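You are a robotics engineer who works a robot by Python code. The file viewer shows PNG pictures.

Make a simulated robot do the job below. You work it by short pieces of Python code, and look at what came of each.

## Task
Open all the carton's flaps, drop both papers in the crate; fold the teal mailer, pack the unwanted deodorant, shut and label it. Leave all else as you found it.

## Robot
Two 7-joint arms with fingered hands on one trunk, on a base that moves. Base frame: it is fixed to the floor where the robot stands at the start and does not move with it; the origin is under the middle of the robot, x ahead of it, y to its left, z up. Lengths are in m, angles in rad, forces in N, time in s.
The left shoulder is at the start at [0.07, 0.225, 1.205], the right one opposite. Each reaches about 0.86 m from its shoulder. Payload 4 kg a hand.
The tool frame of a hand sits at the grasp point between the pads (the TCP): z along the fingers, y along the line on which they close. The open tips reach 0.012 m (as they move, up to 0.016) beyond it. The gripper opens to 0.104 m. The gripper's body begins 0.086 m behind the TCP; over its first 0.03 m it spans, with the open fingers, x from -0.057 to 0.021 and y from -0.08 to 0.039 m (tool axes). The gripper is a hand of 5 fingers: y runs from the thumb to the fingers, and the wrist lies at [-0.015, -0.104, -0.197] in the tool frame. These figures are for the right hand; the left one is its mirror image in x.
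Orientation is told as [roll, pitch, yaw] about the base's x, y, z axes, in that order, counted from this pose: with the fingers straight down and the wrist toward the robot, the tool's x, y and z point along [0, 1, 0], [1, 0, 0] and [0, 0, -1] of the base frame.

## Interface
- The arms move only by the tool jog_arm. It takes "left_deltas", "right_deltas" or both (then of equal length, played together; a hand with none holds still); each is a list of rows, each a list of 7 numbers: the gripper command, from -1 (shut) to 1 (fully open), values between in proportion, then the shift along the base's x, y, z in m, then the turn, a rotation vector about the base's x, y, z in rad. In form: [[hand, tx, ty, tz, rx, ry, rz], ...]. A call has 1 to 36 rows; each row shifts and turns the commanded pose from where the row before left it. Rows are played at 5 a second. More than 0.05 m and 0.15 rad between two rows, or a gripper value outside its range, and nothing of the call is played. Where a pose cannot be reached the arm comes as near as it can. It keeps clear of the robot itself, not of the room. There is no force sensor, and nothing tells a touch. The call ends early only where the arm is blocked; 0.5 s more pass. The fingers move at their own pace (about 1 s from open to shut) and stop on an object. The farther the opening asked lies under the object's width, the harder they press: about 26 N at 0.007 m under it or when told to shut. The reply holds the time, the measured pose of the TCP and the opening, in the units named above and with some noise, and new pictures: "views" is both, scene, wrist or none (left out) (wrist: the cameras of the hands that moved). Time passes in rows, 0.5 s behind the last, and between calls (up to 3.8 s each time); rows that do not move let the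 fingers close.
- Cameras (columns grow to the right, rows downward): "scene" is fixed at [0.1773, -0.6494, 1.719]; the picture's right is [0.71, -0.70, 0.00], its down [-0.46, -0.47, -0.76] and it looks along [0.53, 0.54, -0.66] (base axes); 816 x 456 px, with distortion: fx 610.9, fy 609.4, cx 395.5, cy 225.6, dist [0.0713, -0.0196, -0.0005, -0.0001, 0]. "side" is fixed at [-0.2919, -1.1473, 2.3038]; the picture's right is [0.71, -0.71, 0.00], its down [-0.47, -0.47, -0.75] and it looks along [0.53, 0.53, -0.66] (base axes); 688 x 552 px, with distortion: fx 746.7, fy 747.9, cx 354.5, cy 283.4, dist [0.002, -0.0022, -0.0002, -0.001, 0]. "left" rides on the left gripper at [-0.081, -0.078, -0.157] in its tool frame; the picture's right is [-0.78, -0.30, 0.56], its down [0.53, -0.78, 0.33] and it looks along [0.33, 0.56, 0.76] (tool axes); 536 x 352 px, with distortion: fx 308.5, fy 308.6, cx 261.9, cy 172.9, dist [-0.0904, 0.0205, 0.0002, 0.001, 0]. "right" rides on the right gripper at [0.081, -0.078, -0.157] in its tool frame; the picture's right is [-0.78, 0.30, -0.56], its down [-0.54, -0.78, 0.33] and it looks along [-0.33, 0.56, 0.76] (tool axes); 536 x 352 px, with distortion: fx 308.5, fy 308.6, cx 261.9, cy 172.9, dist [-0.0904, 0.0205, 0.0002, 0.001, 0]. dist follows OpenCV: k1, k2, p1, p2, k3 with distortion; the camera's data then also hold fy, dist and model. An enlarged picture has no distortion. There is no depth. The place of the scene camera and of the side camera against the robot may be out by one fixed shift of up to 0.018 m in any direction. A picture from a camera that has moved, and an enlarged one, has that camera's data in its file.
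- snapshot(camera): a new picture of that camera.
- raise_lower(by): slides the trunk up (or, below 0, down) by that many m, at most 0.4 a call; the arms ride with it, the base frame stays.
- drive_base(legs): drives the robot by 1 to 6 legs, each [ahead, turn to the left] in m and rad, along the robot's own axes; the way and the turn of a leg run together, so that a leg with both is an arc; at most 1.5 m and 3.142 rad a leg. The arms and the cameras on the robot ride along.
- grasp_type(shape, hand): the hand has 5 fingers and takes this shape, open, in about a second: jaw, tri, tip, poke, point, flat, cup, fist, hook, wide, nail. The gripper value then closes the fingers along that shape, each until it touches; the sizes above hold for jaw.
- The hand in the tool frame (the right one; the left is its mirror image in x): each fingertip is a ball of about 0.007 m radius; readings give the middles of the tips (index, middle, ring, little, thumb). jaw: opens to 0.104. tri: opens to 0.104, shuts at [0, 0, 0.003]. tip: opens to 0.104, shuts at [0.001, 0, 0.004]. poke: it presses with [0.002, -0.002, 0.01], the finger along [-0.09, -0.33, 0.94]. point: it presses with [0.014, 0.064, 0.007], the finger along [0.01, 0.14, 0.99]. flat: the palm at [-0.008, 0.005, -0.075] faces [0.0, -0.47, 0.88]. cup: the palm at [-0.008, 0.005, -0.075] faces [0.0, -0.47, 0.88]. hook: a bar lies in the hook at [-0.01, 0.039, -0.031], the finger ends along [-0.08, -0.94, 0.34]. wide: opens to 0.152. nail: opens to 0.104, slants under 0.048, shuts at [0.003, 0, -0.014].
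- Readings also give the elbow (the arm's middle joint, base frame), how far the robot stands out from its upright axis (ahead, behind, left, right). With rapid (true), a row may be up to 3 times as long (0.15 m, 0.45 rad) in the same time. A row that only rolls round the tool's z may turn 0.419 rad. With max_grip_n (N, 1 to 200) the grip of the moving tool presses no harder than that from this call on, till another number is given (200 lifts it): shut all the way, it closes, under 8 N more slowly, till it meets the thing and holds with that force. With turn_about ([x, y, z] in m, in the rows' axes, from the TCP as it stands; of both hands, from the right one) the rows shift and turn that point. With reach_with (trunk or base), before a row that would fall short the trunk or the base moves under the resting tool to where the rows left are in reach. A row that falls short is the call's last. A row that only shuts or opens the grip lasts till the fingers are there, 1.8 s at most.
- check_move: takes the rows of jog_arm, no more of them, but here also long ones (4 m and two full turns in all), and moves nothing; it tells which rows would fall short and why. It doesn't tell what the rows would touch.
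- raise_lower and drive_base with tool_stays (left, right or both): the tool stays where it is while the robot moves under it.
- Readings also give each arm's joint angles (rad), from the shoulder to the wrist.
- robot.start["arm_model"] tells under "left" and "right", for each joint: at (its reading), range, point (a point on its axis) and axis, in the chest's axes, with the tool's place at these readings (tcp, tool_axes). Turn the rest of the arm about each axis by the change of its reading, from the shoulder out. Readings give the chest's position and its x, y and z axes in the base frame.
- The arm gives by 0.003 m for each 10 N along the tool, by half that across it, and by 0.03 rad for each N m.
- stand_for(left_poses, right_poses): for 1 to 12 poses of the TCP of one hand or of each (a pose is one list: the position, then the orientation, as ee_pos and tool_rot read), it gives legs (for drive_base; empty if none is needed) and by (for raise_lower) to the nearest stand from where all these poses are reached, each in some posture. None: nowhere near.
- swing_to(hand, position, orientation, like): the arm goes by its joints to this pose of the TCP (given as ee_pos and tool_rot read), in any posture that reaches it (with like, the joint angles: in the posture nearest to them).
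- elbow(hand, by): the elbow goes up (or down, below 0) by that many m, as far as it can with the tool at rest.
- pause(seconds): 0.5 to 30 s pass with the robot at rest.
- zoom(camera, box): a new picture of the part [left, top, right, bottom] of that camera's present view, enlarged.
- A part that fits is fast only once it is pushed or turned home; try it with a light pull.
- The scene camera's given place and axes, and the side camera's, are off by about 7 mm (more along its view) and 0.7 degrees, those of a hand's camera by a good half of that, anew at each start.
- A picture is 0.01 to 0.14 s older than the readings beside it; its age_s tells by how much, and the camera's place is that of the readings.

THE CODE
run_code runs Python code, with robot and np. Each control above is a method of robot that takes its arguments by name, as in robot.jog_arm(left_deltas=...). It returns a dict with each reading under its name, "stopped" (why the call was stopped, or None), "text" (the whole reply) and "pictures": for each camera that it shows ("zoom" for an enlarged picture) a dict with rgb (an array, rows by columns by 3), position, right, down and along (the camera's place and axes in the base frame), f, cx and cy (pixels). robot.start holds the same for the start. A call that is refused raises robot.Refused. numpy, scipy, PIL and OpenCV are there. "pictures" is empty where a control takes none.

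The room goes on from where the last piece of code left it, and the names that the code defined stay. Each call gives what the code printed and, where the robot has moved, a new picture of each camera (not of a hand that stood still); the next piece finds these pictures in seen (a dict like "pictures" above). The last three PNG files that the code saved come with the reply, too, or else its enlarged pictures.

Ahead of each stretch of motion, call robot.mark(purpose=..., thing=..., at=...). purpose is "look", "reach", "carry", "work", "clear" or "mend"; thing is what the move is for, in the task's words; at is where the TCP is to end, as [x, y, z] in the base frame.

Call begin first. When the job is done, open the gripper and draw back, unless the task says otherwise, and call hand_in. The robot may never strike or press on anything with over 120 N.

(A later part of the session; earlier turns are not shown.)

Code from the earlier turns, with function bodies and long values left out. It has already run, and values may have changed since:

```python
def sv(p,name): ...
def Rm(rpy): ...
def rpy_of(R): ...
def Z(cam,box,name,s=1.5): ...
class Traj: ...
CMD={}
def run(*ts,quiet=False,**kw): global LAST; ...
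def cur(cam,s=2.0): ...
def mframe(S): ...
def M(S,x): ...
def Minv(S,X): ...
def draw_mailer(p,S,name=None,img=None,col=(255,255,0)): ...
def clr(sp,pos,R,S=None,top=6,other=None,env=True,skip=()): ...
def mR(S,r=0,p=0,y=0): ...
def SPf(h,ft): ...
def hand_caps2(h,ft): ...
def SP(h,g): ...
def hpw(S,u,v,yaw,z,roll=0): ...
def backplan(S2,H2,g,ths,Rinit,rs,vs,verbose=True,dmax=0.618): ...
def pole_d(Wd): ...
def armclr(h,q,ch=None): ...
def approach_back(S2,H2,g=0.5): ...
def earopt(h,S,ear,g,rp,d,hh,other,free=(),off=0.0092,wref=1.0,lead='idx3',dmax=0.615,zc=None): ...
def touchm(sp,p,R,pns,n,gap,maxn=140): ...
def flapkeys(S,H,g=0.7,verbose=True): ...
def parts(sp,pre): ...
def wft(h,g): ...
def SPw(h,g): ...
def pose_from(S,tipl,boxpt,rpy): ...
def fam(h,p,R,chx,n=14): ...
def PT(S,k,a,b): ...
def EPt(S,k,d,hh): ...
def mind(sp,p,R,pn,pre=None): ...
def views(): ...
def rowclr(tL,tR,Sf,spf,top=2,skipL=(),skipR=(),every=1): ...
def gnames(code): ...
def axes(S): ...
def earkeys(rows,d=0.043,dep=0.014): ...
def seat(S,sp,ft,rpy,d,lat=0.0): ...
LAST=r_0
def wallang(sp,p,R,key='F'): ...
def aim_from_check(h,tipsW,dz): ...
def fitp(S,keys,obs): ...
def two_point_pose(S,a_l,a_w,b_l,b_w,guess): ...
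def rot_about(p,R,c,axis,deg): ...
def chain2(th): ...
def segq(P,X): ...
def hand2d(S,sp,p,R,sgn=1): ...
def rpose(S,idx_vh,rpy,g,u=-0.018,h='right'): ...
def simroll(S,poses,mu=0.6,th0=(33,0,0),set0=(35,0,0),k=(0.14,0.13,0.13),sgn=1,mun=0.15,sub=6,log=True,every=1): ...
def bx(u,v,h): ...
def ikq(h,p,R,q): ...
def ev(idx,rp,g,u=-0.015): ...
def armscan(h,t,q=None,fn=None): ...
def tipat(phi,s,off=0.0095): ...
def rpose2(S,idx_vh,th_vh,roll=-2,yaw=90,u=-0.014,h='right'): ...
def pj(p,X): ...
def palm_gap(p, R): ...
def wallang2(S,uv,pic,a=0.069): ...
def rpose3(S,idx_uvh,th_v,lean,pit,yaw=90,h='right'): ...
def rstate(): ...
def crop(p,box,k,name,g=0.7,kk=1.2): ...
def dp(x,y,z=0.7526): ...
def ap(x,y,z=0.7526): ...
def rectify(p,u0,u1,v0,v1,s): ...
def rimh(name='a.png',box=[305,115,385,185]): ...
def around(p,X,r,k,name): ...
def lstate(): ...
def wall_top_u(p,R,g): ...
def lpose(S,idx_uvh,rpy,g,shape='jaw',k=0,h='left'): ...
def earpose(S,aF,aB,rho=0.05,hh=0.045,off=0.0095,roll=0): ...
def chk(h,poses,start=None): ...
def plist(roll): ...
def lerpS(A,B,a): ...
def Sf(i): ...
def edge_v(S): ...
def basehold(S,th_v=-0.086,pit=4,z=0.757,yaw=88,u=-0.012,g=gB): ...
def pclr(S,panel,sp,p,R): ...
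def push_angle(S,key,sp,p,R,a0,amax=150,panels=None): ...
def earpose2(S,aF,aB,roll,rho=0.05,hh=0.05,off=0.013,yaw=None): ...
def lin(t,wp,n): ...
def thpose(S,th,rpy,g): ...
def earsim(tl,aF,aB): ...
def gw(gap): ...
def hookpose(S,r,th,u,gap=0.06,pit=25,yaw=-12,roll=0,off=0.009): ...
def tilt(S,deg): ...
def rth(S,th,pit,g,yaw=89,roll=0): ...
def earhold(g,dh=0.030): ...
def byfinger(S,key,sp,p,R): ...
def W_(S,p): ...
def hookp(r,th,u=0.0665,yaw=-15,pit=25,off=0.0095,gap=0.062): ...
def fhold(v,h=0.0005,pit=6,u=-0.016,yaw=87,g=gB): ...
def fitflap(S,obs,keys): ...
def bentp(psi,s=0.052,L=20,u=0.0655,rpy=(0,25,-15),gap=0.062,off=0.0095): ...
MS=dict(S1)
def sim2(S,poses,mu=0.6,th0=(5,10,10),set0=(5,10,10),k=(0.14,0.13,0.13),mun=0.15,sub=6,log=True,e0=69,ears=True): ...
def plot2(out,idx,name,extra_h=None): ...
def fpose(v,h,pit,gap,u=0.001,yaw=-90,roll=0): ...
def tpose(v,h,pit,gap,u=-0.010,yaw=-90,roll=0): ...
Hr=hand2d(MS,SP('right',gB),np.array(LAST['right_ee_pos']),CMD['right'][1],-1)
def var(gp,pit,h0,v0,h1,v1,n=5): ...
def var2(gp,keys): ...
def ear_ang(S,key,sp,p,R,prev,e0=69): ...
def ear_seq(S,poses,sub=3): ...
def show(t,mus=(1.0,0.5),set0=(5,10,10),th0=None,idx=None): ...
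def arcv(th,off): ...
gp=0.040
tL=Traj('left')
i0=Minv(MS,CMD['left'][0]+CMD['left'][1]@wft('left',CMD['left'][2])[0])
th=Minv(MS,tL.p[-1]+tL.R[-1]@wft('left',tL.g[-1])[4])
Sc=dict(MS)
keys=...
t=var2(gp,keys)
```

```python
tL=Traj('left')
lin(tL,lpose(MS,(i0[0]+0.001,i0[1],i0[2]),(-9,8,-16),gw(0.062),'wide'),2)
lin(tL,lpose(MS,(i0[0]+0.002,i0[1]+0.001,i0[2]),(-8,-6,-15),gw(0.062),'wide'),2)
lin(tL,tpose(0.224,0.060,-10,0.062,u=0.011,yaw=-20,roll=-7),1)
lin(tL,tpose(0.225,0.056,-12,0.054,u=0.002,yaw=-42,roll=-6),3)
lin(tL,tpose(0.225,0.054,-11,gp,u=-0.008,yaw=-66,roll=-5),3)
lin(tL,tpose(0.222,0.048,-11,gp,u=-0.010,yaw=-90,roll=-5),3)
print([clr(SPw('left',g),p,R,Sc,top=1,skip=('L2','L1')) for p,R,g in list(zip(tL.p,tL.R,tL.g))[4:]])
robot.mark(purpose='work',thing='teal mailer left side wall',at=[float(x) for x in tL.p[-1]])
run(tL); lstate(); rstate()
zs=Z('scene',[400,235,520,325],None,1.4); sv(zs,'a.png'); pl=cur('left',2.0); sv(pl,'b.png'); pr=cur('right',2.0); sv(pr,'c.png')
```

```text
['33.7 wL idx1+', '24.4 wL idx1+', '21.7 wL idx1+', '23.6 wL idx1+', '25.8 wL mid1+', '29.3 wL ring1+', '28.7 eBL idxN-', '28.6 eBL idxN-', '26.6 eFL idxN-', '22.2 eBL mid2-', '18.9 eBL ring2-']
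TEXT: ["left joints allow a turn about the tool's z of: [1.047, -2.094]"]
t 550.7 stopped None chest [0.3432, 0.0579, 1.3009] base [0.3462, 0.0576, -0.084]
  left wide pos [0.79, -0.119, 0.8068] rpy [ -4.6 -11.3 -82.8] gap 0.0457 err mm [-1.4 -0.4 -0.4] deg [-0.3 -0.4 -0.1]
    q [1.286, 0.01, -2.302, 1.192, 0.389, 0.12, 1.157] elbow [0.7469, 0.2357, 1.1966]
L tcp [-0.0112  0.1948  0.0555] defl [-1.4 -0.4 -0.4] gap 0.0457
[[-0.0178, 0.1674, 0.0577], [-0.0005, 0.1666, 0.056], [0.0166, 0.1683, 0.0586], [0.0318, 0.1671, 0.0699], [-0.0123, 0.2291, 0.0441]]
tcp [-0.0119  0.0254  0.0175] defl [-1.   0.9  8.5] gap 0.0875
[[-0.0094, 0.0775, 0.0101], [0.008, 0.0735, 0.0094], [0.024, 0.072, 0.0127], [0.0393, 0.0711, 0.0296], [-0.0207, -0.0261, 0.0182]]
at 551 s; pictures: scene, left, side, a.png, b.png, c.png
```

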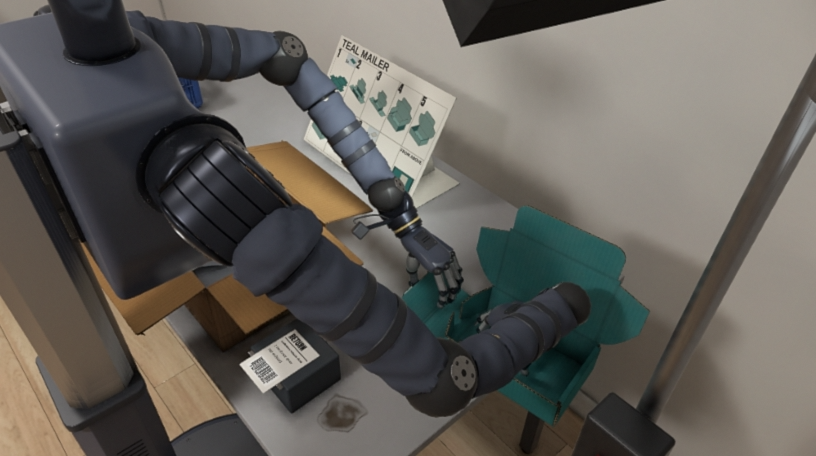

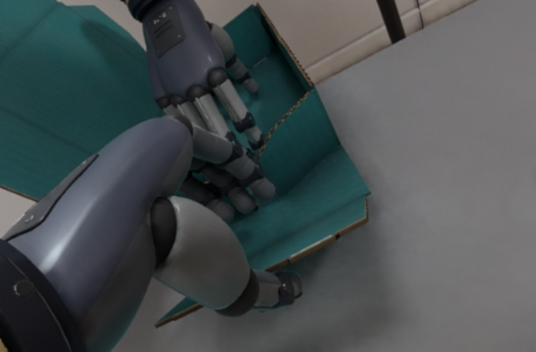

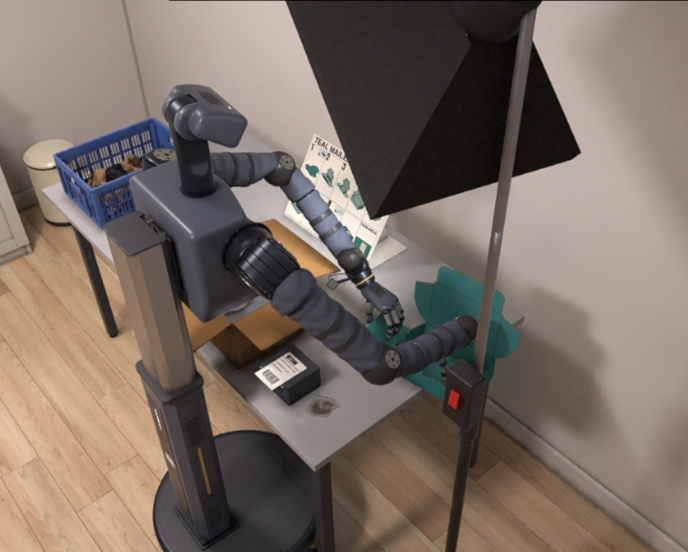

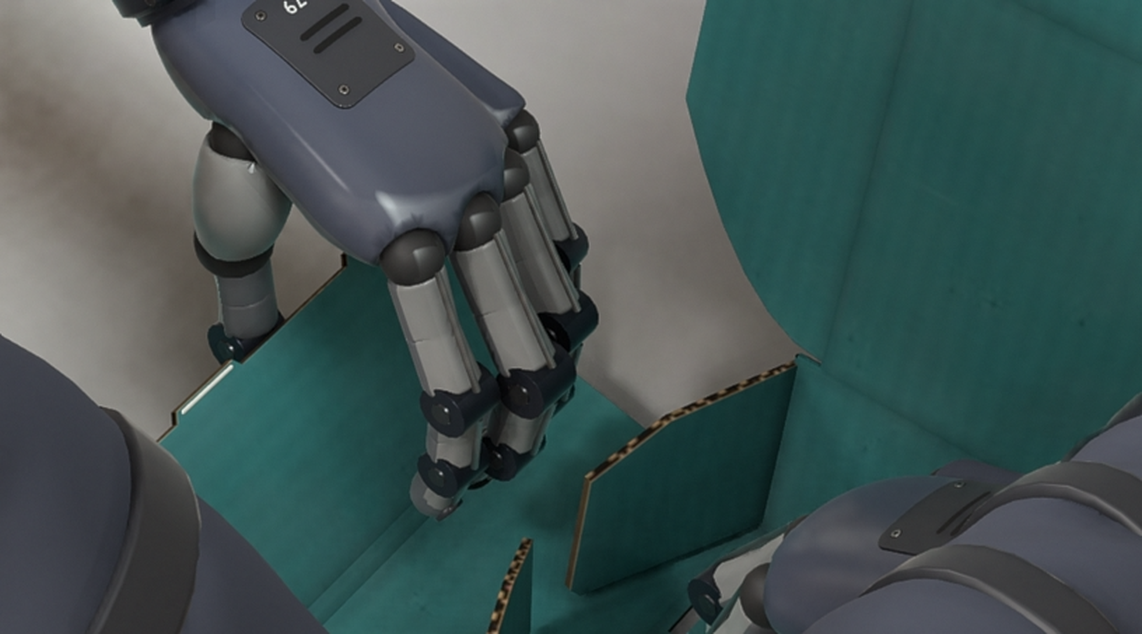

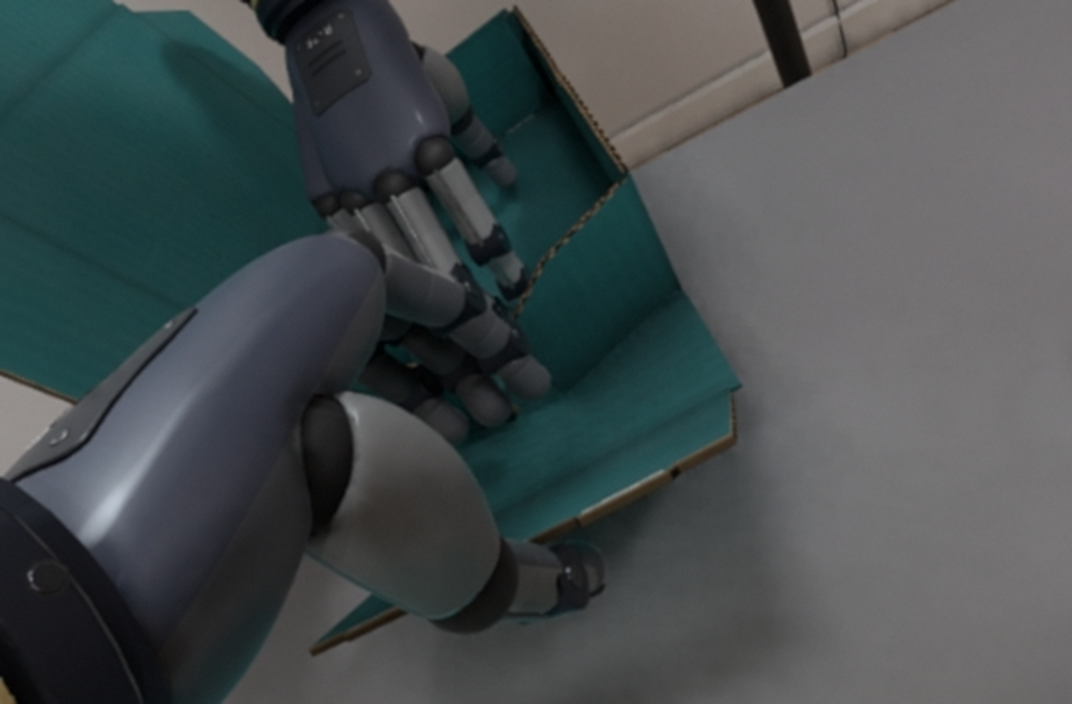

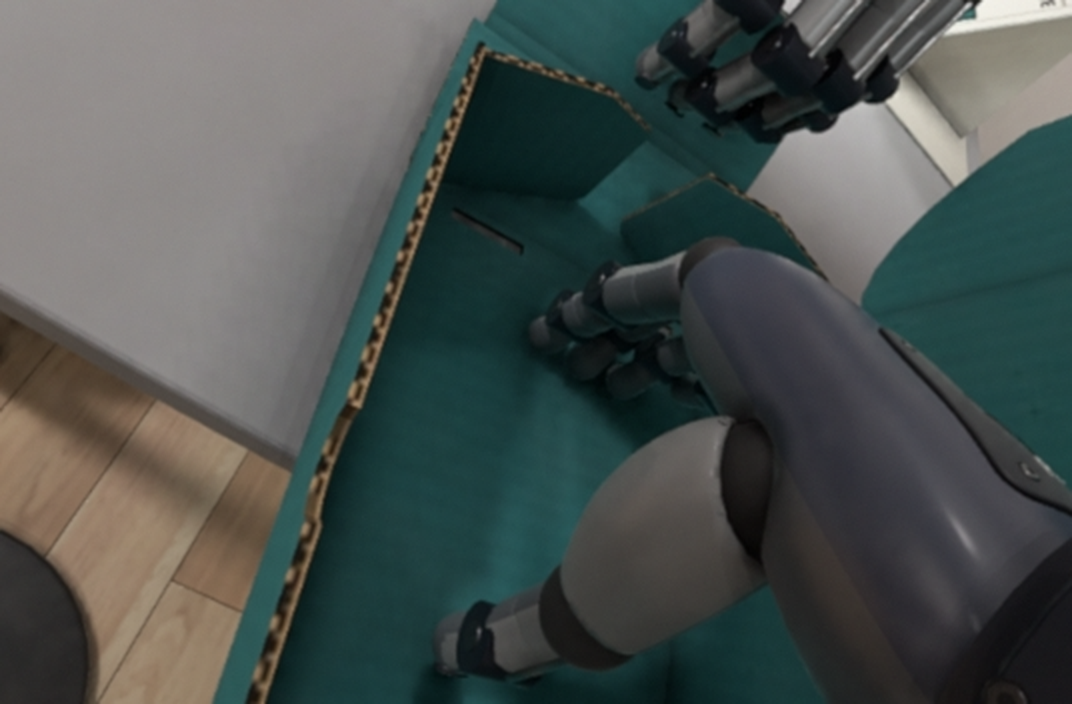

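```python
ftm=np.array(LAST['left_fingertips']); print(ftm)
def tp(v,h,pit,u=-0.010,yaw=-90,roll=-5,k=4):
    R=mR(MS,roll,pit,yaw); return M(MS,np.array([u,v,h]))-R@ftm[k],R,CMD['left'][2]
spm=SPf('left',ftm)
def mk(keys,start=None):
    t=Traj('left') if start is None else Traj('left',start)
    for k in keys: lin(t,tp(*k[:3]),k[3])
    return t
def show2(t,mus=(1.3,0.6),th0=(12,20,20),set0=(5,10,10),idx=None):
    ps=[(spm,p,R) for p,R in zip(t.p,t.R)]
    for mu in mus:
        out=sim2(MS,ps,mu=mu,th0=th0,set0=set0,log=False)
        print('mu',mu,' '.join('%d/%d'%(o[0][0],o[0].sum()) for o in out),'Fmax',round(max(sum(v[0] for v in o[1].values()) for o in out),1))
    print('mid tip',[tuple(np.round(Minv(MS,p+R@ftm[1])[1:]*1000).astype(int).tolist()) for p,R in zip(t.p,t.R)])
    print('ears',ear_seq(MS,ps))
    oth=(SPf('right',np.array(LAST['right_fingertips'])),np.array(LAST['right_ee_pos']),Rm(LAST['right_tool_rot']))
    print([clr(spm,p,R,None,top=1,other=oth,skip=('table',)) for p,R in list(zip(t.p,t.R))[::2]+[(t.p[-1],t.R[-1])]])
    if idx: plot2(out,idx,'a.png',Hr)
keys=[(0.219,0.036,-11,2),(0.206,0.012,-11,3),(0.197,0.011,-11,2)]+[(arcv(th,0.0115),0.011+0.0684*np.sin(np.radians(th)),-11+12*th/45,1) for th in (9,18,27,36,43)]
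t=mk(keys); show2(t,idx=[0,2,5,7,10,12])
draw_mailer(zs,{**MS,'L':12,'L1':20,'L2':20},'b.png')
```

```text
[[-0.0062  0.0273  0.0037]
 [ 0.0112  0.0277  0.0042]
 [ 0.028   0.0265 -0.0001]
 [ 0.0423  0.0299 -0.0121]
 [-0.0008 -0.0358  0.0045]]
mu 1.3 9/56 3/62 0/67 0/70 0/73 0/78 0/83 0/86 8/90 17/92 26/94 34/97 41/99 Fmax 2.9
mu 0.6 12/55 13/59 15/62 8/68 0/73 1/78 1/82 0/86 9/90 18/92 27/94 34/97 40/98 Fmax 2.4
mid tip [(167, 56), (162, 52), (157, 47), (152, 39), (148, 31), (144, 23), (139, 23), (135, 22), (132, 30), (129, 38), (125, 46), (119, 52), (114, 56)]
ears [(69, 69), (69, 69), (69, 69), (69, 69), (72, 73), (76, 78), (80, 82), (84, 87), (87, 90), (90, 93), (93, 96), (94, 100), (97, 102)]
['', '39.4 flapR cam-', '28.5 flapR cam-', '24.6 flapR cam-', '24.8 other mid2+', '18.6 other mid2+', '11.1 other mid1+', '11.1 other mid1+']
at 551 s; pictures: a.png, b.png
```

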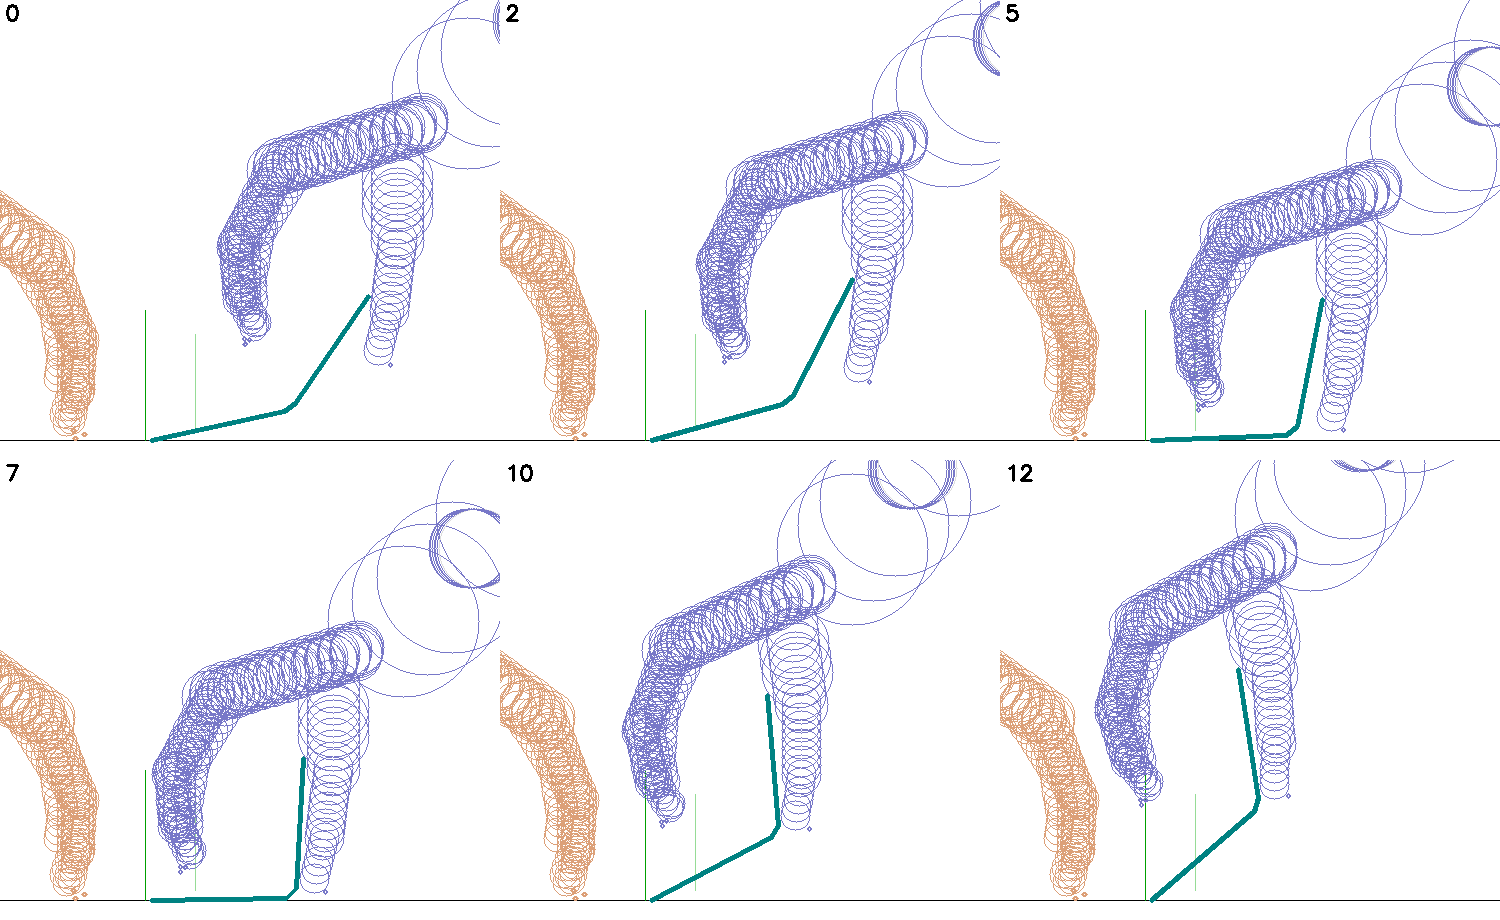

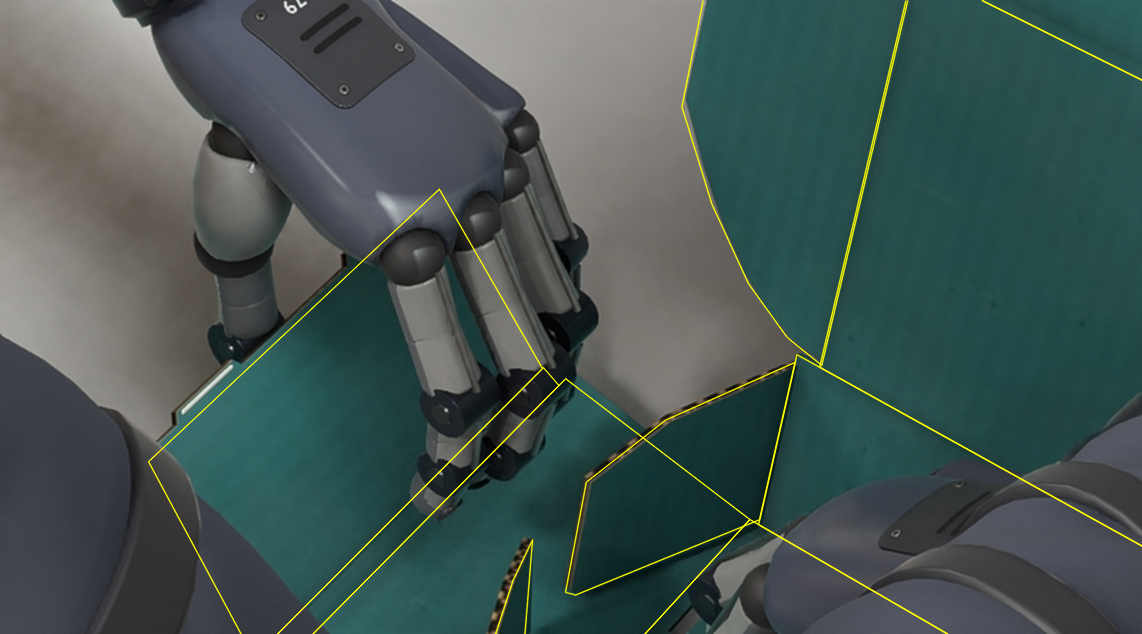

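```python
tL=mk(keys[:3]); run(tL); lstate(); rstate()
zs=Z('scene',[400,235,520,325],None,1.4); sv(zs,'a.png'); pl=cur('left',2.0); sv(pl,'b.png'); pr=cur('right',2.0); sv(pr,'c.png')
```

```text
TEXT: ["left joints allow a turn about the tool's z of: [0.524, -1.745]"]
t 552.6 stopped None chest [0.3431, 0.0589, 1.3001] base [0.3462, 0.0576, -0.084]
  left wide pos [0.7944, -0.1499, 0.7743] rpy [ -4.6 -11.3 -82.8] gap 0.0419 err mm [-2.1  0.6  0.8] deg [-0.3 -0.4 -0.1]
    q [1.171, -0.112, -2.306, 0.937, 0.216, 0.202, 1.33] elbow [0.7254, 0.2003, 1.164]
L tcp [-0.0109  0.1636  0.023 ] defl [-2.1  0.6  0.8] gap 0.0419
[[-0.0174, 0.1362, 0.0252], [-0.0001, 0.1354, 0.0235], [0.0163, 0.1372, 0.0257], [0.0322, 0.1359, 0.0374], [-0.0109, 0.1943, 0.0137]]
tcp [-0.0121  0.0258  0.0172] defl [-1.2  1.3  8.2] gap 0.0869
[[-0.0095, 0.0779, 0.0096], [0.0079, 0.0738, 0.0088], [0.0239, 0.0723, 0.0122], [0.0393, 0.0715, 0.0291], [-0.0209, -0.0256, 0.0181]]
at 553 s; pictures: scene, left, side, a.png, b.png, c.png
```

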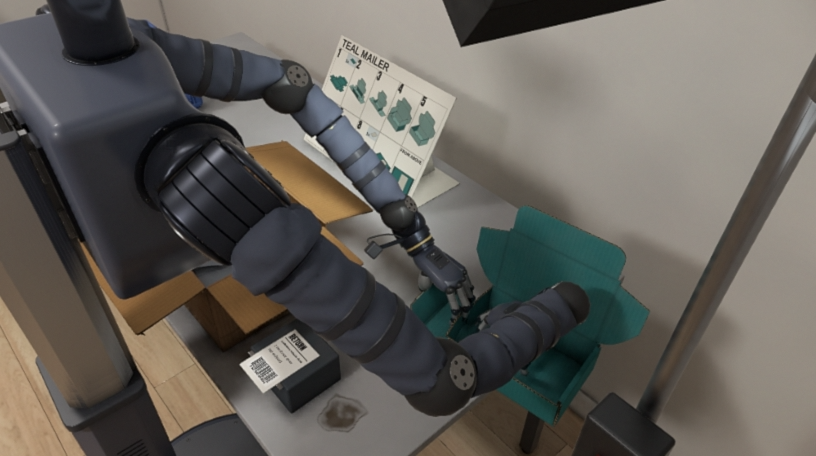

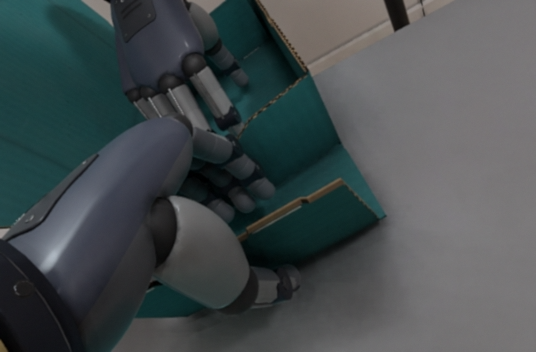

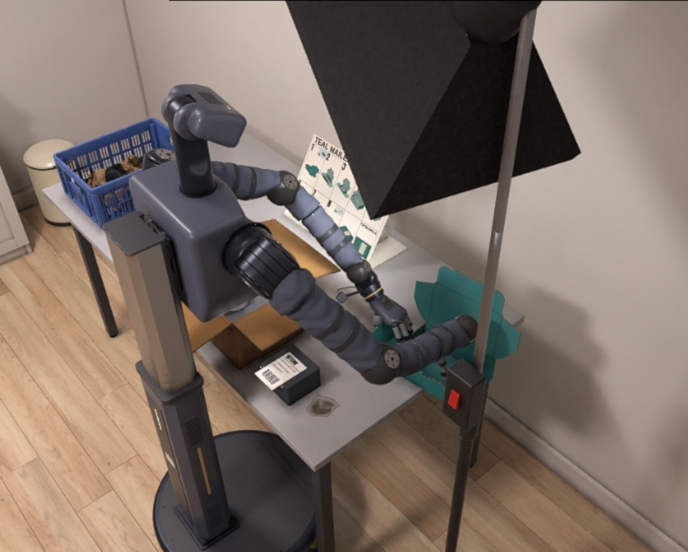

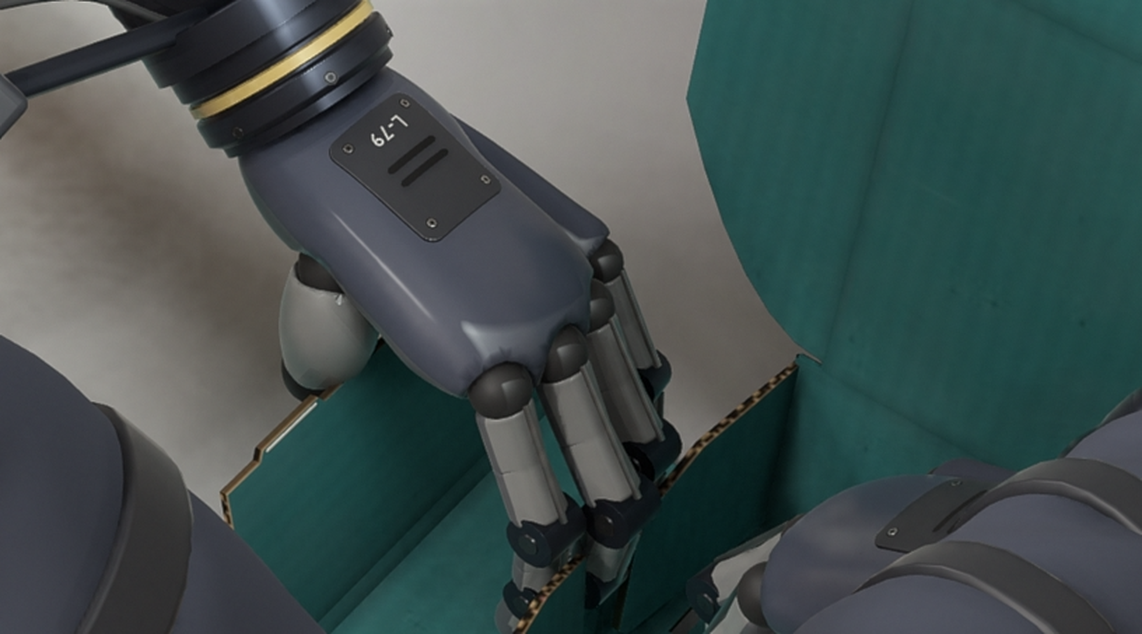

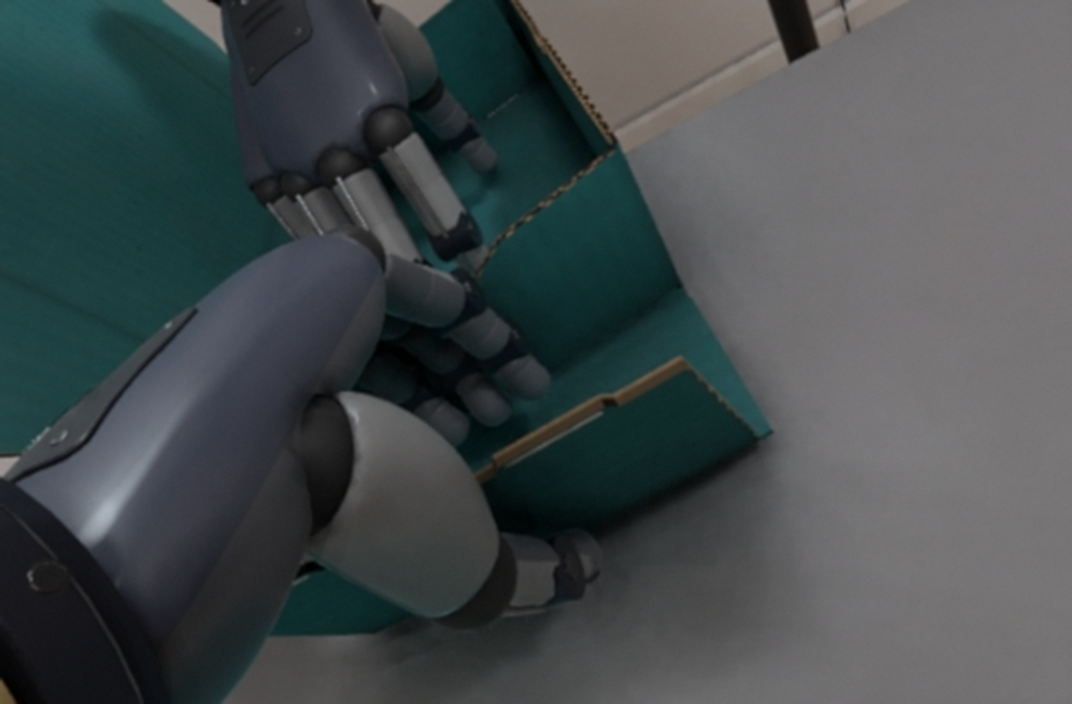

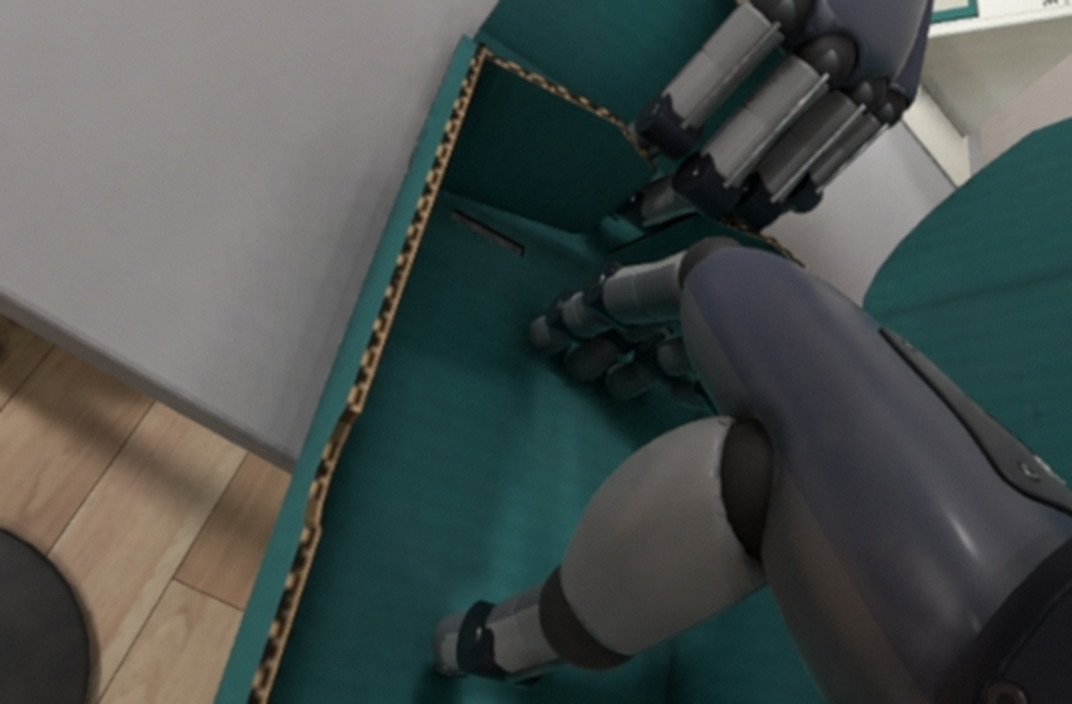

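```python
obs=[(zs,(222,494),'L2',0.0657,0.068),(pl,(682,360),'L2',0.0657,0.068),(pl,(772,432),'L',0.068,0.074),(pr,(465,36),'L',0.068,0.074),(pr,(586,232),'eFL',0.07,0.005),(pr,(611,250),'eBL',0.07,0.005),(pr,(485,48),'eFL',0,0.065),(zs,(797,360),'eBL',0,0.065)]
S2=fitflap({**MS,'L':3,'L1':40,'eFL':83,'eBL':83},obs,['L','L1','eFL','eBL'])
ftm=np.array(LAST['left_fingertips']); spm=SPf('left',ftm)
keys=[(arcv(th,0.0105),0.0125+0.0684*np.sin(np.radians(th)),-11+12*th/45,1) for th in (7,15,23,31,38,44)]
t=mk(keys); show2(t,th0=(S2['L'],S2['L1'],S2['L1']),set0=(5,18,18),idx=[0,2,3,4,5,6])
```

```text
{'L': 5.5179, 'L1': 37.074, 'eFL': 80.5441, 'eBL': 83.1173} [  7.  -2.  -4.   6.  -6.   5.  -2.  -5. -10.  -0. -10.  -3.  -1.   6.  -2.   2.]
mu 1.3 4/86 11/88 19/90 27/91 32/93 37/94 43/96 Fmax 7.6
mu 0.6 4/88 11/88 20/90 27/91 31/93 37/94 42/96 Fmax 5.0
mid tip [(135, 22), (135, 28), (133, 35), (129, 42), (125, 49), (120, 53), (116, 57)]
ears [(84, 86), (84, 87), (86, 89), (90, 92), (91, 95), (92, 96), (95, 99)]
['25.6 flapR cam-', '25.4 other mid2+', '19.3 other mid2+', '12.5 other mid1+', '12.5 other mid1+']
at 553 s; pictures: a.png
```

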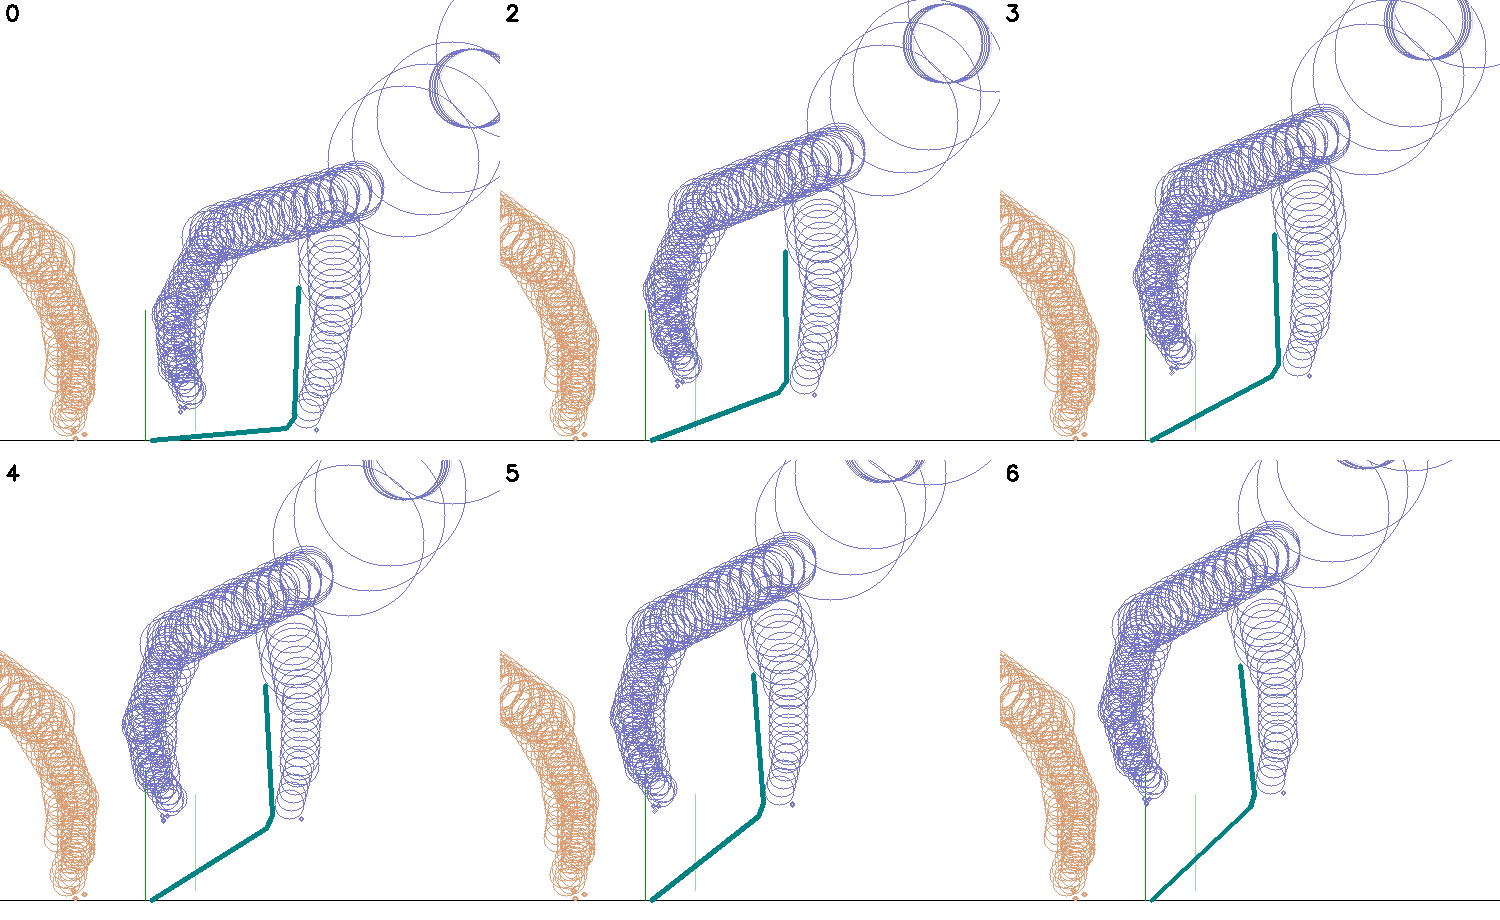

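```python
keys=[(arcv(th,0.0095),0.0125+0.0684*np.sin(np.radians(th)),-11+12*th/45,1) for th in (6,14,22,30,37,42)]
tL=mk(keys); run(tL); lstate(); rstate()
zs=Z('scene',[400,235,520,325],None,1.4); sv(zs,'a.png'); pl=cur('left',2.0); sv(pl,'b.png'); pr=cur('right',2.0); sv(pr,'c.png')
```

```text
TEXT: ["left joints allow a turn about the tool's z of: [0.349, 0.0]"]
t 554.3 stopped None chest [0.3443, 0.0579, 1.3011] base [0.3462, 0.0576, -0.084]
  left wide pos [0.7977, -0.1694, 0.8127] rpy [ -5.   -0.3 -82.7] gap 0.0398 err mm [-0.2 -0.1  0.1] deg [-0.5 -0.  -0.1]
    q [1.395, -0.332, -2.576, 0.941, 0.082, 0.239, 1.894] elbow [0.7259, 0.1335, 1.2298]
L tcp [-0.0101  0.1438  0.0614] defl [-0.2 -0.1  0.1] gap 0.0398
[[-0.0172, 0.1173, 0.0583], [0.0005, 0.1167, 0.058], [0.0168, 0.1216, 0.0589], [0.0325, 0.1193, 0.0703], [-0.0103, 0.1734, 0.0582]]
tcp [-0.0113  0.0248  0.0184] defl [-0.3  0.4  9.4] gap 0.0869
[[-0.0084, 0.0768, 0.0109], [0.0089, 0.0727, 0.0101], [0.025, 0.0711, 0.0135], [0.0403, 0.0702, 0.0304], [-0.0204, -0.0266, 0.0193]]
at 555 s; pictures: scene, left, side, a.png, b.png, c.png
```

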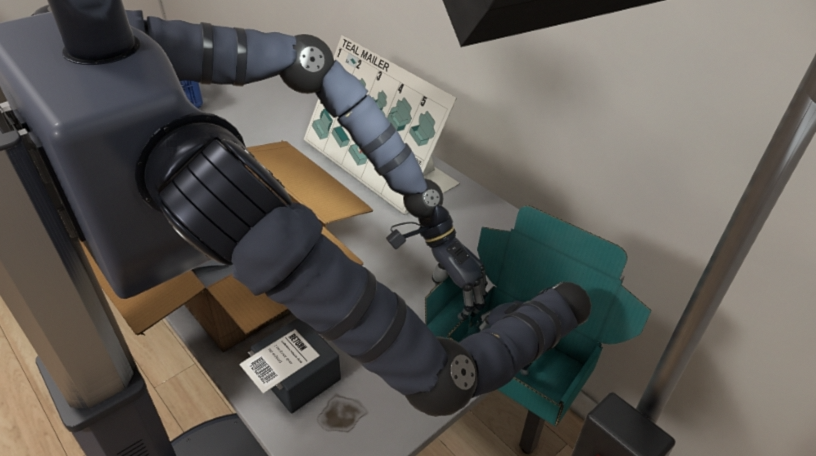

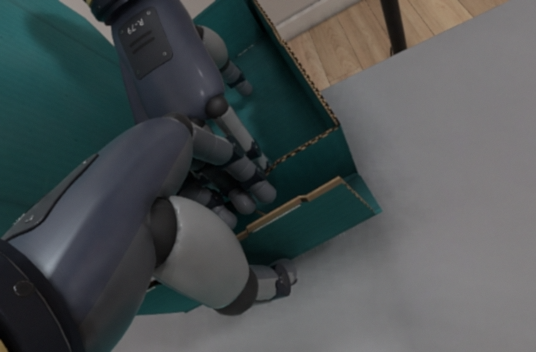

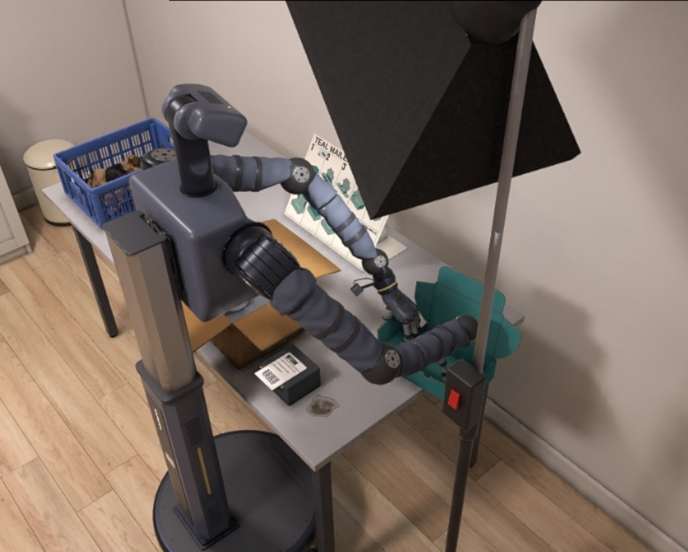

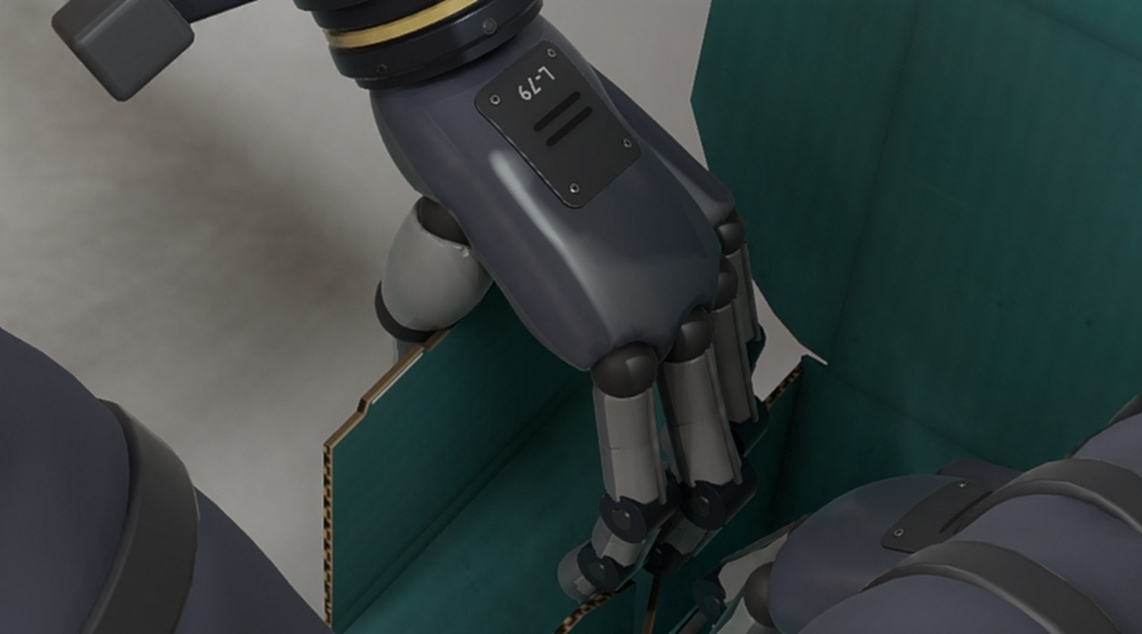

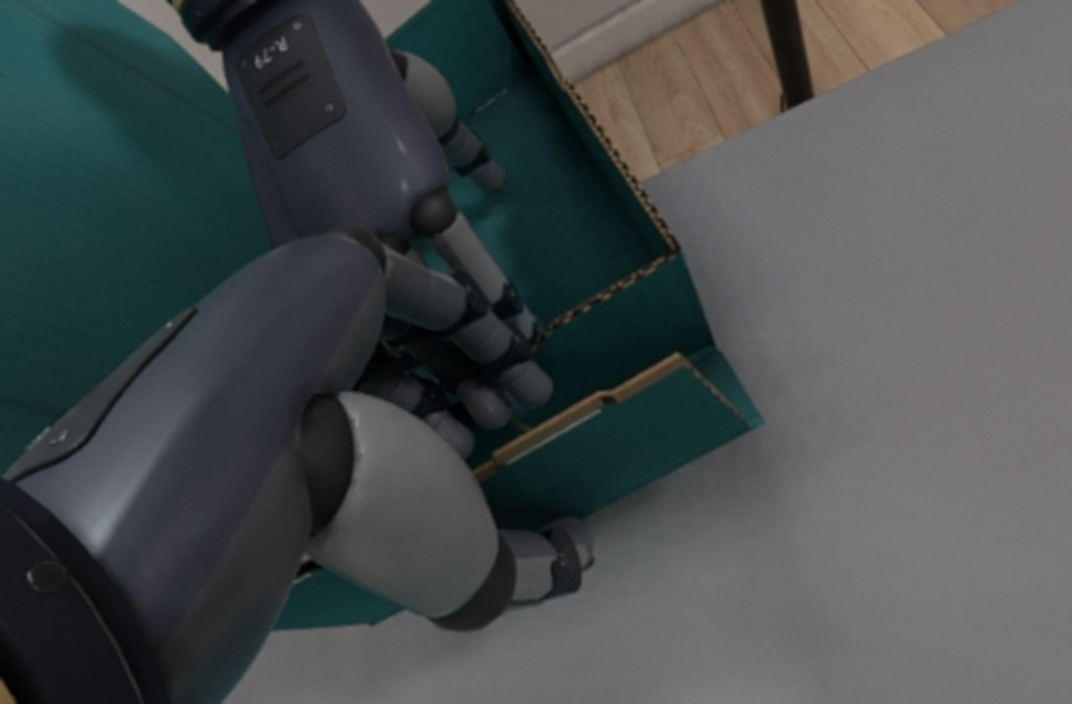

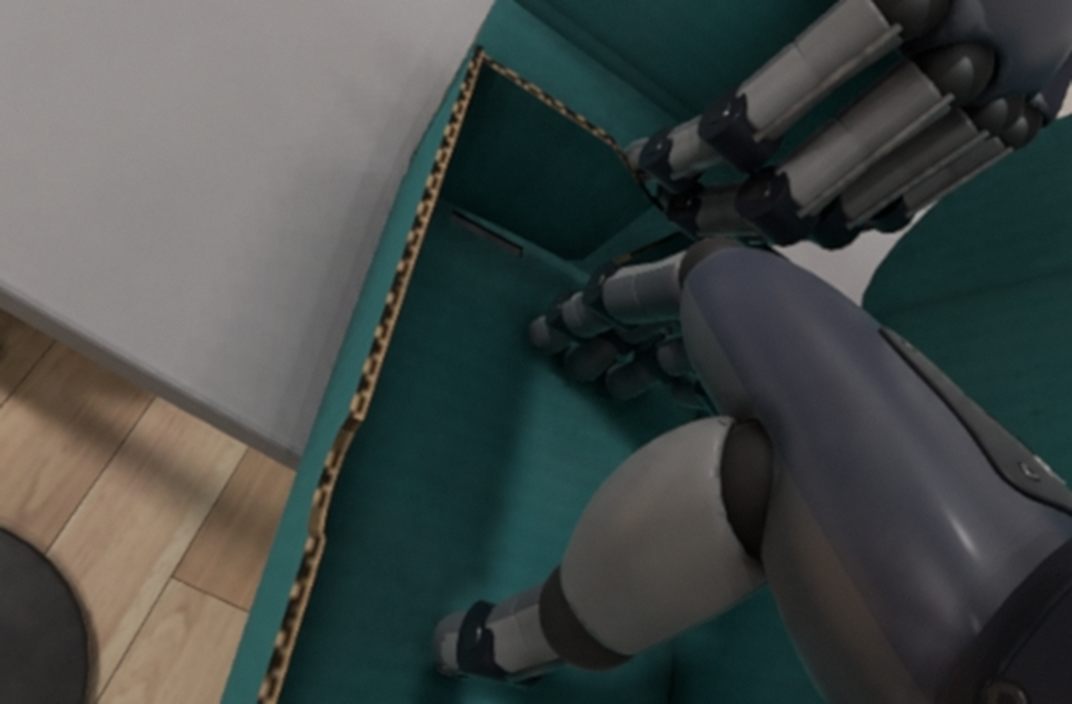

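```python
obs=[(zs,(329,446),'L2',0.0657,0.068),(pl,(679,356),'L2',0.0657,0.068),(pl,(764,421),'L',0.068,0.074),(pr,(578,259),'eFL',0.07,0.005),(pr,(483,51),'eFL',0,0.065),(pl,(677,252),'eFL',0,0.065),(zs,(802,360),'eBL',0,0.065)]
S2=fitflap({**MS,'L':45,'L1':25,'eFL':93,'eBL':95},obs,['L','L1','eFL','F','B'])
S3=fitflap(S2,obs,['cx','cy','L','L1','eFL','F'])
draw_mailer(zs,S2,'a.png'); draw_mailer(pl,S2,'b.png')
```

```text
{'L': 45.0721, 'L1': 21.6428, 'eFL': 92.0686, 'F': 86.9029, 'B': 82.4086} [ 2. -7. -6.  2. -4.  8. -9. -2. -8. -4.  0. 16. -2. -3.]
{'cx': 0.8258, 'cy': -0.3131, 'L': 43.9808, 'L1': 21.7719, 'eFL': 90.2984, 'F': 87.2214} [  1.  -2.  -2.   1.  -4.   4. -11.  -2. -11.   1.  -2.  10.   3.   2.]
at 555 s; pictures: a.png, b.png
```

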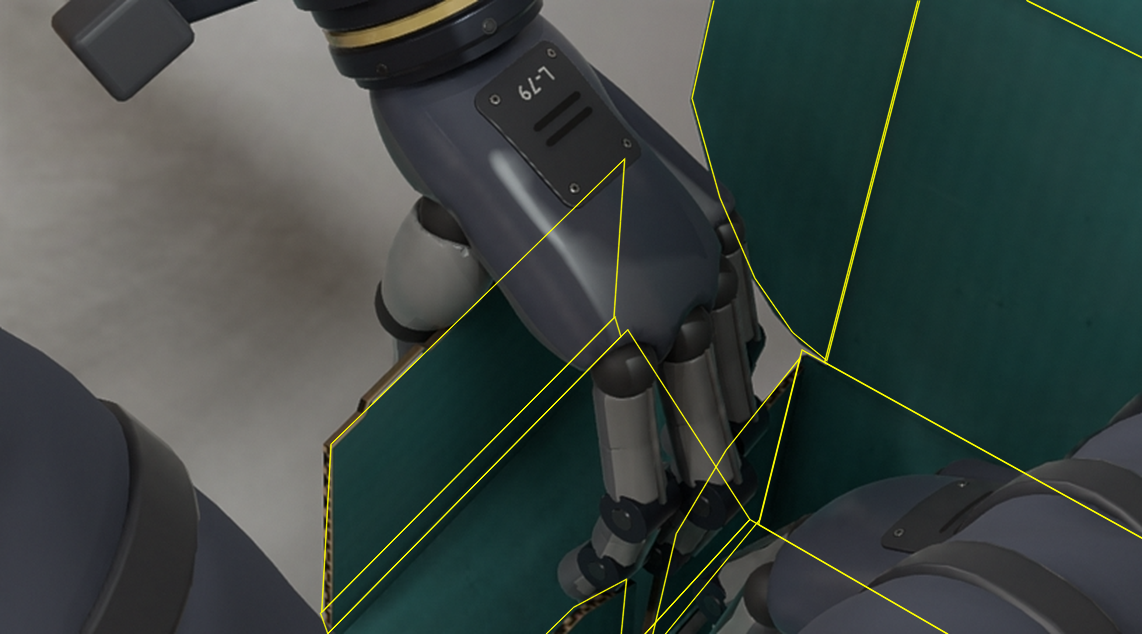

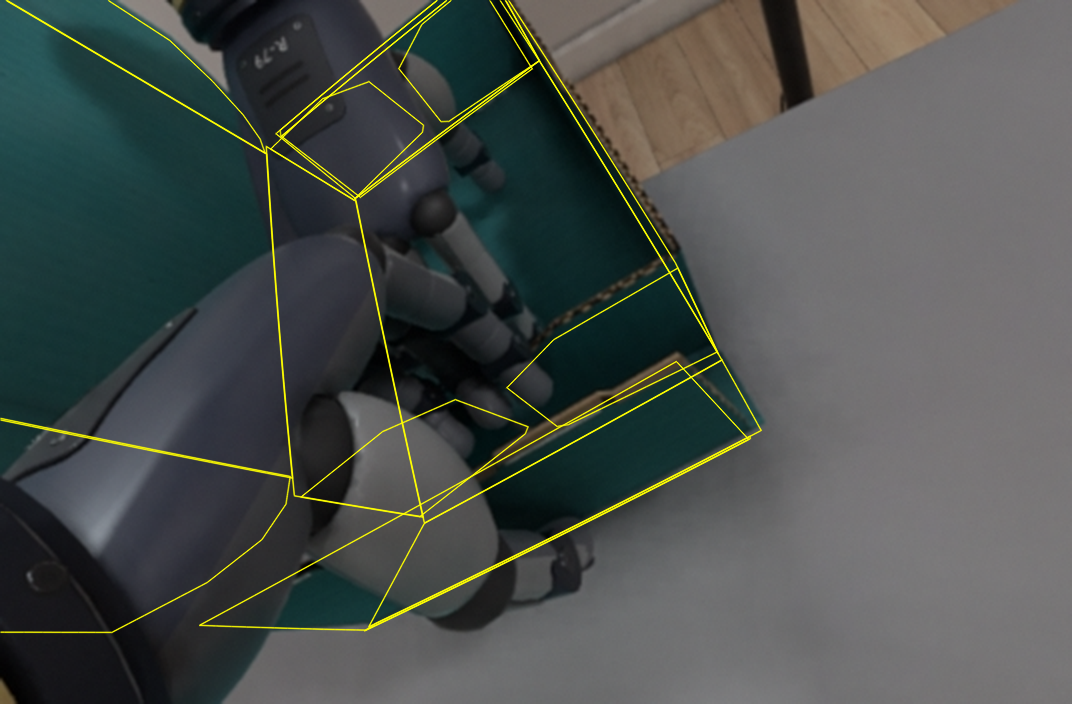

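```python
MS.update(L=45,L1=21.6,L2=21.6,eFL=90,eBL=92,F=87,B=84,cy=-0.3115)
oth=(SPf('right',np.array(LAST['right_fingertips'])),np.array(LAST['right_ee_pos']),Rm(LAST['right_tool_rot']))
tL=Traj('left')
for th,pit,gap in ((52,-3,0.034),(62,-6,0.026),(72,-9,0.020),(81,-11,0.018),(87,-12,0.018)):
    a=np.radians(th); lin(tL,tpose(0.1155+0.0684*np.cos(a)+0.0095-0.002*(th-45)/45,0.0684*np.sin(a)+0.0125-0.006*(th-45)/45,pit,gap,roll=-4),1)
ps=[(SPw('left',g),p,R) for p,R,g in zip(tL.p,tL.R,tL.g)]
out=sim2(MS,ps,mu=0.8,th0=(45,21.6,21.6),set0=(20,16,16),ears=False); plot2(out,[0,1,2,3,4,5],'a.png',Hr)
S9={**MS,'eFL':88,'eBL':88}
for sp,p,R in ps: print(clr(sp,p,R,S9,top=3,other=oth,skip=('L','L1','L2')))
print(robot.check_move(left_deltas=tL.rows())['text'][:200])
```

```text
0 [44. 28. 23.] ears 0 0 0 0 th3@2:2.6N/4 th1@2:0.2N/65
1 [53. 20. 17.] ears 0 0 0 0 th3@2:0.7N/4
2 [61. 22. 18.] ears 0 0 0 0 th3@2:1.5N/3
3 [69. 24. 17.] ears 0 0 0 0 th3@2:2.6N/1
4 [78. 19. 10.] ears 0 0 0 0 lit1@2:0.6N/65 th3@2:3.6N/0
5 [85. 13.  6.] ears 0 0 0 0 lit1@2:1.1N/65 th3@1:2.9N/7
-6.0 eBL ring3- | -4.7 eFL idx3- | -2.0 eBL ringN+
-1.9 eBL ringN+ | -1.2 eFL idxN+ | 1.3 eBL ring3-
4.6 eBL ringN+ | 5.6 eFL idxN+ | 7.6 eBL ring3+
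11.1 eBL ringN+ | 12.2 eFL idxN+ | 12.4 eFL idx3+
7.9 other mid2+ | 9.7 other idx2+ | 9.8 other mid3+
1.1 other mid2+ | 2.9 other idx2+ | 2.9 other mid3+
every row is in reach
left fingertips at the last pose, as now bent (base frame): [[0.799, -0.229, 0.834], [0.816, -0.228, 0.834], [0.832, -0.22, 0.835], [0.848, -0.219, 0.846], [0.799, -0.177, 0.823]
at 555 s; pictures: scene, side, a.png
```

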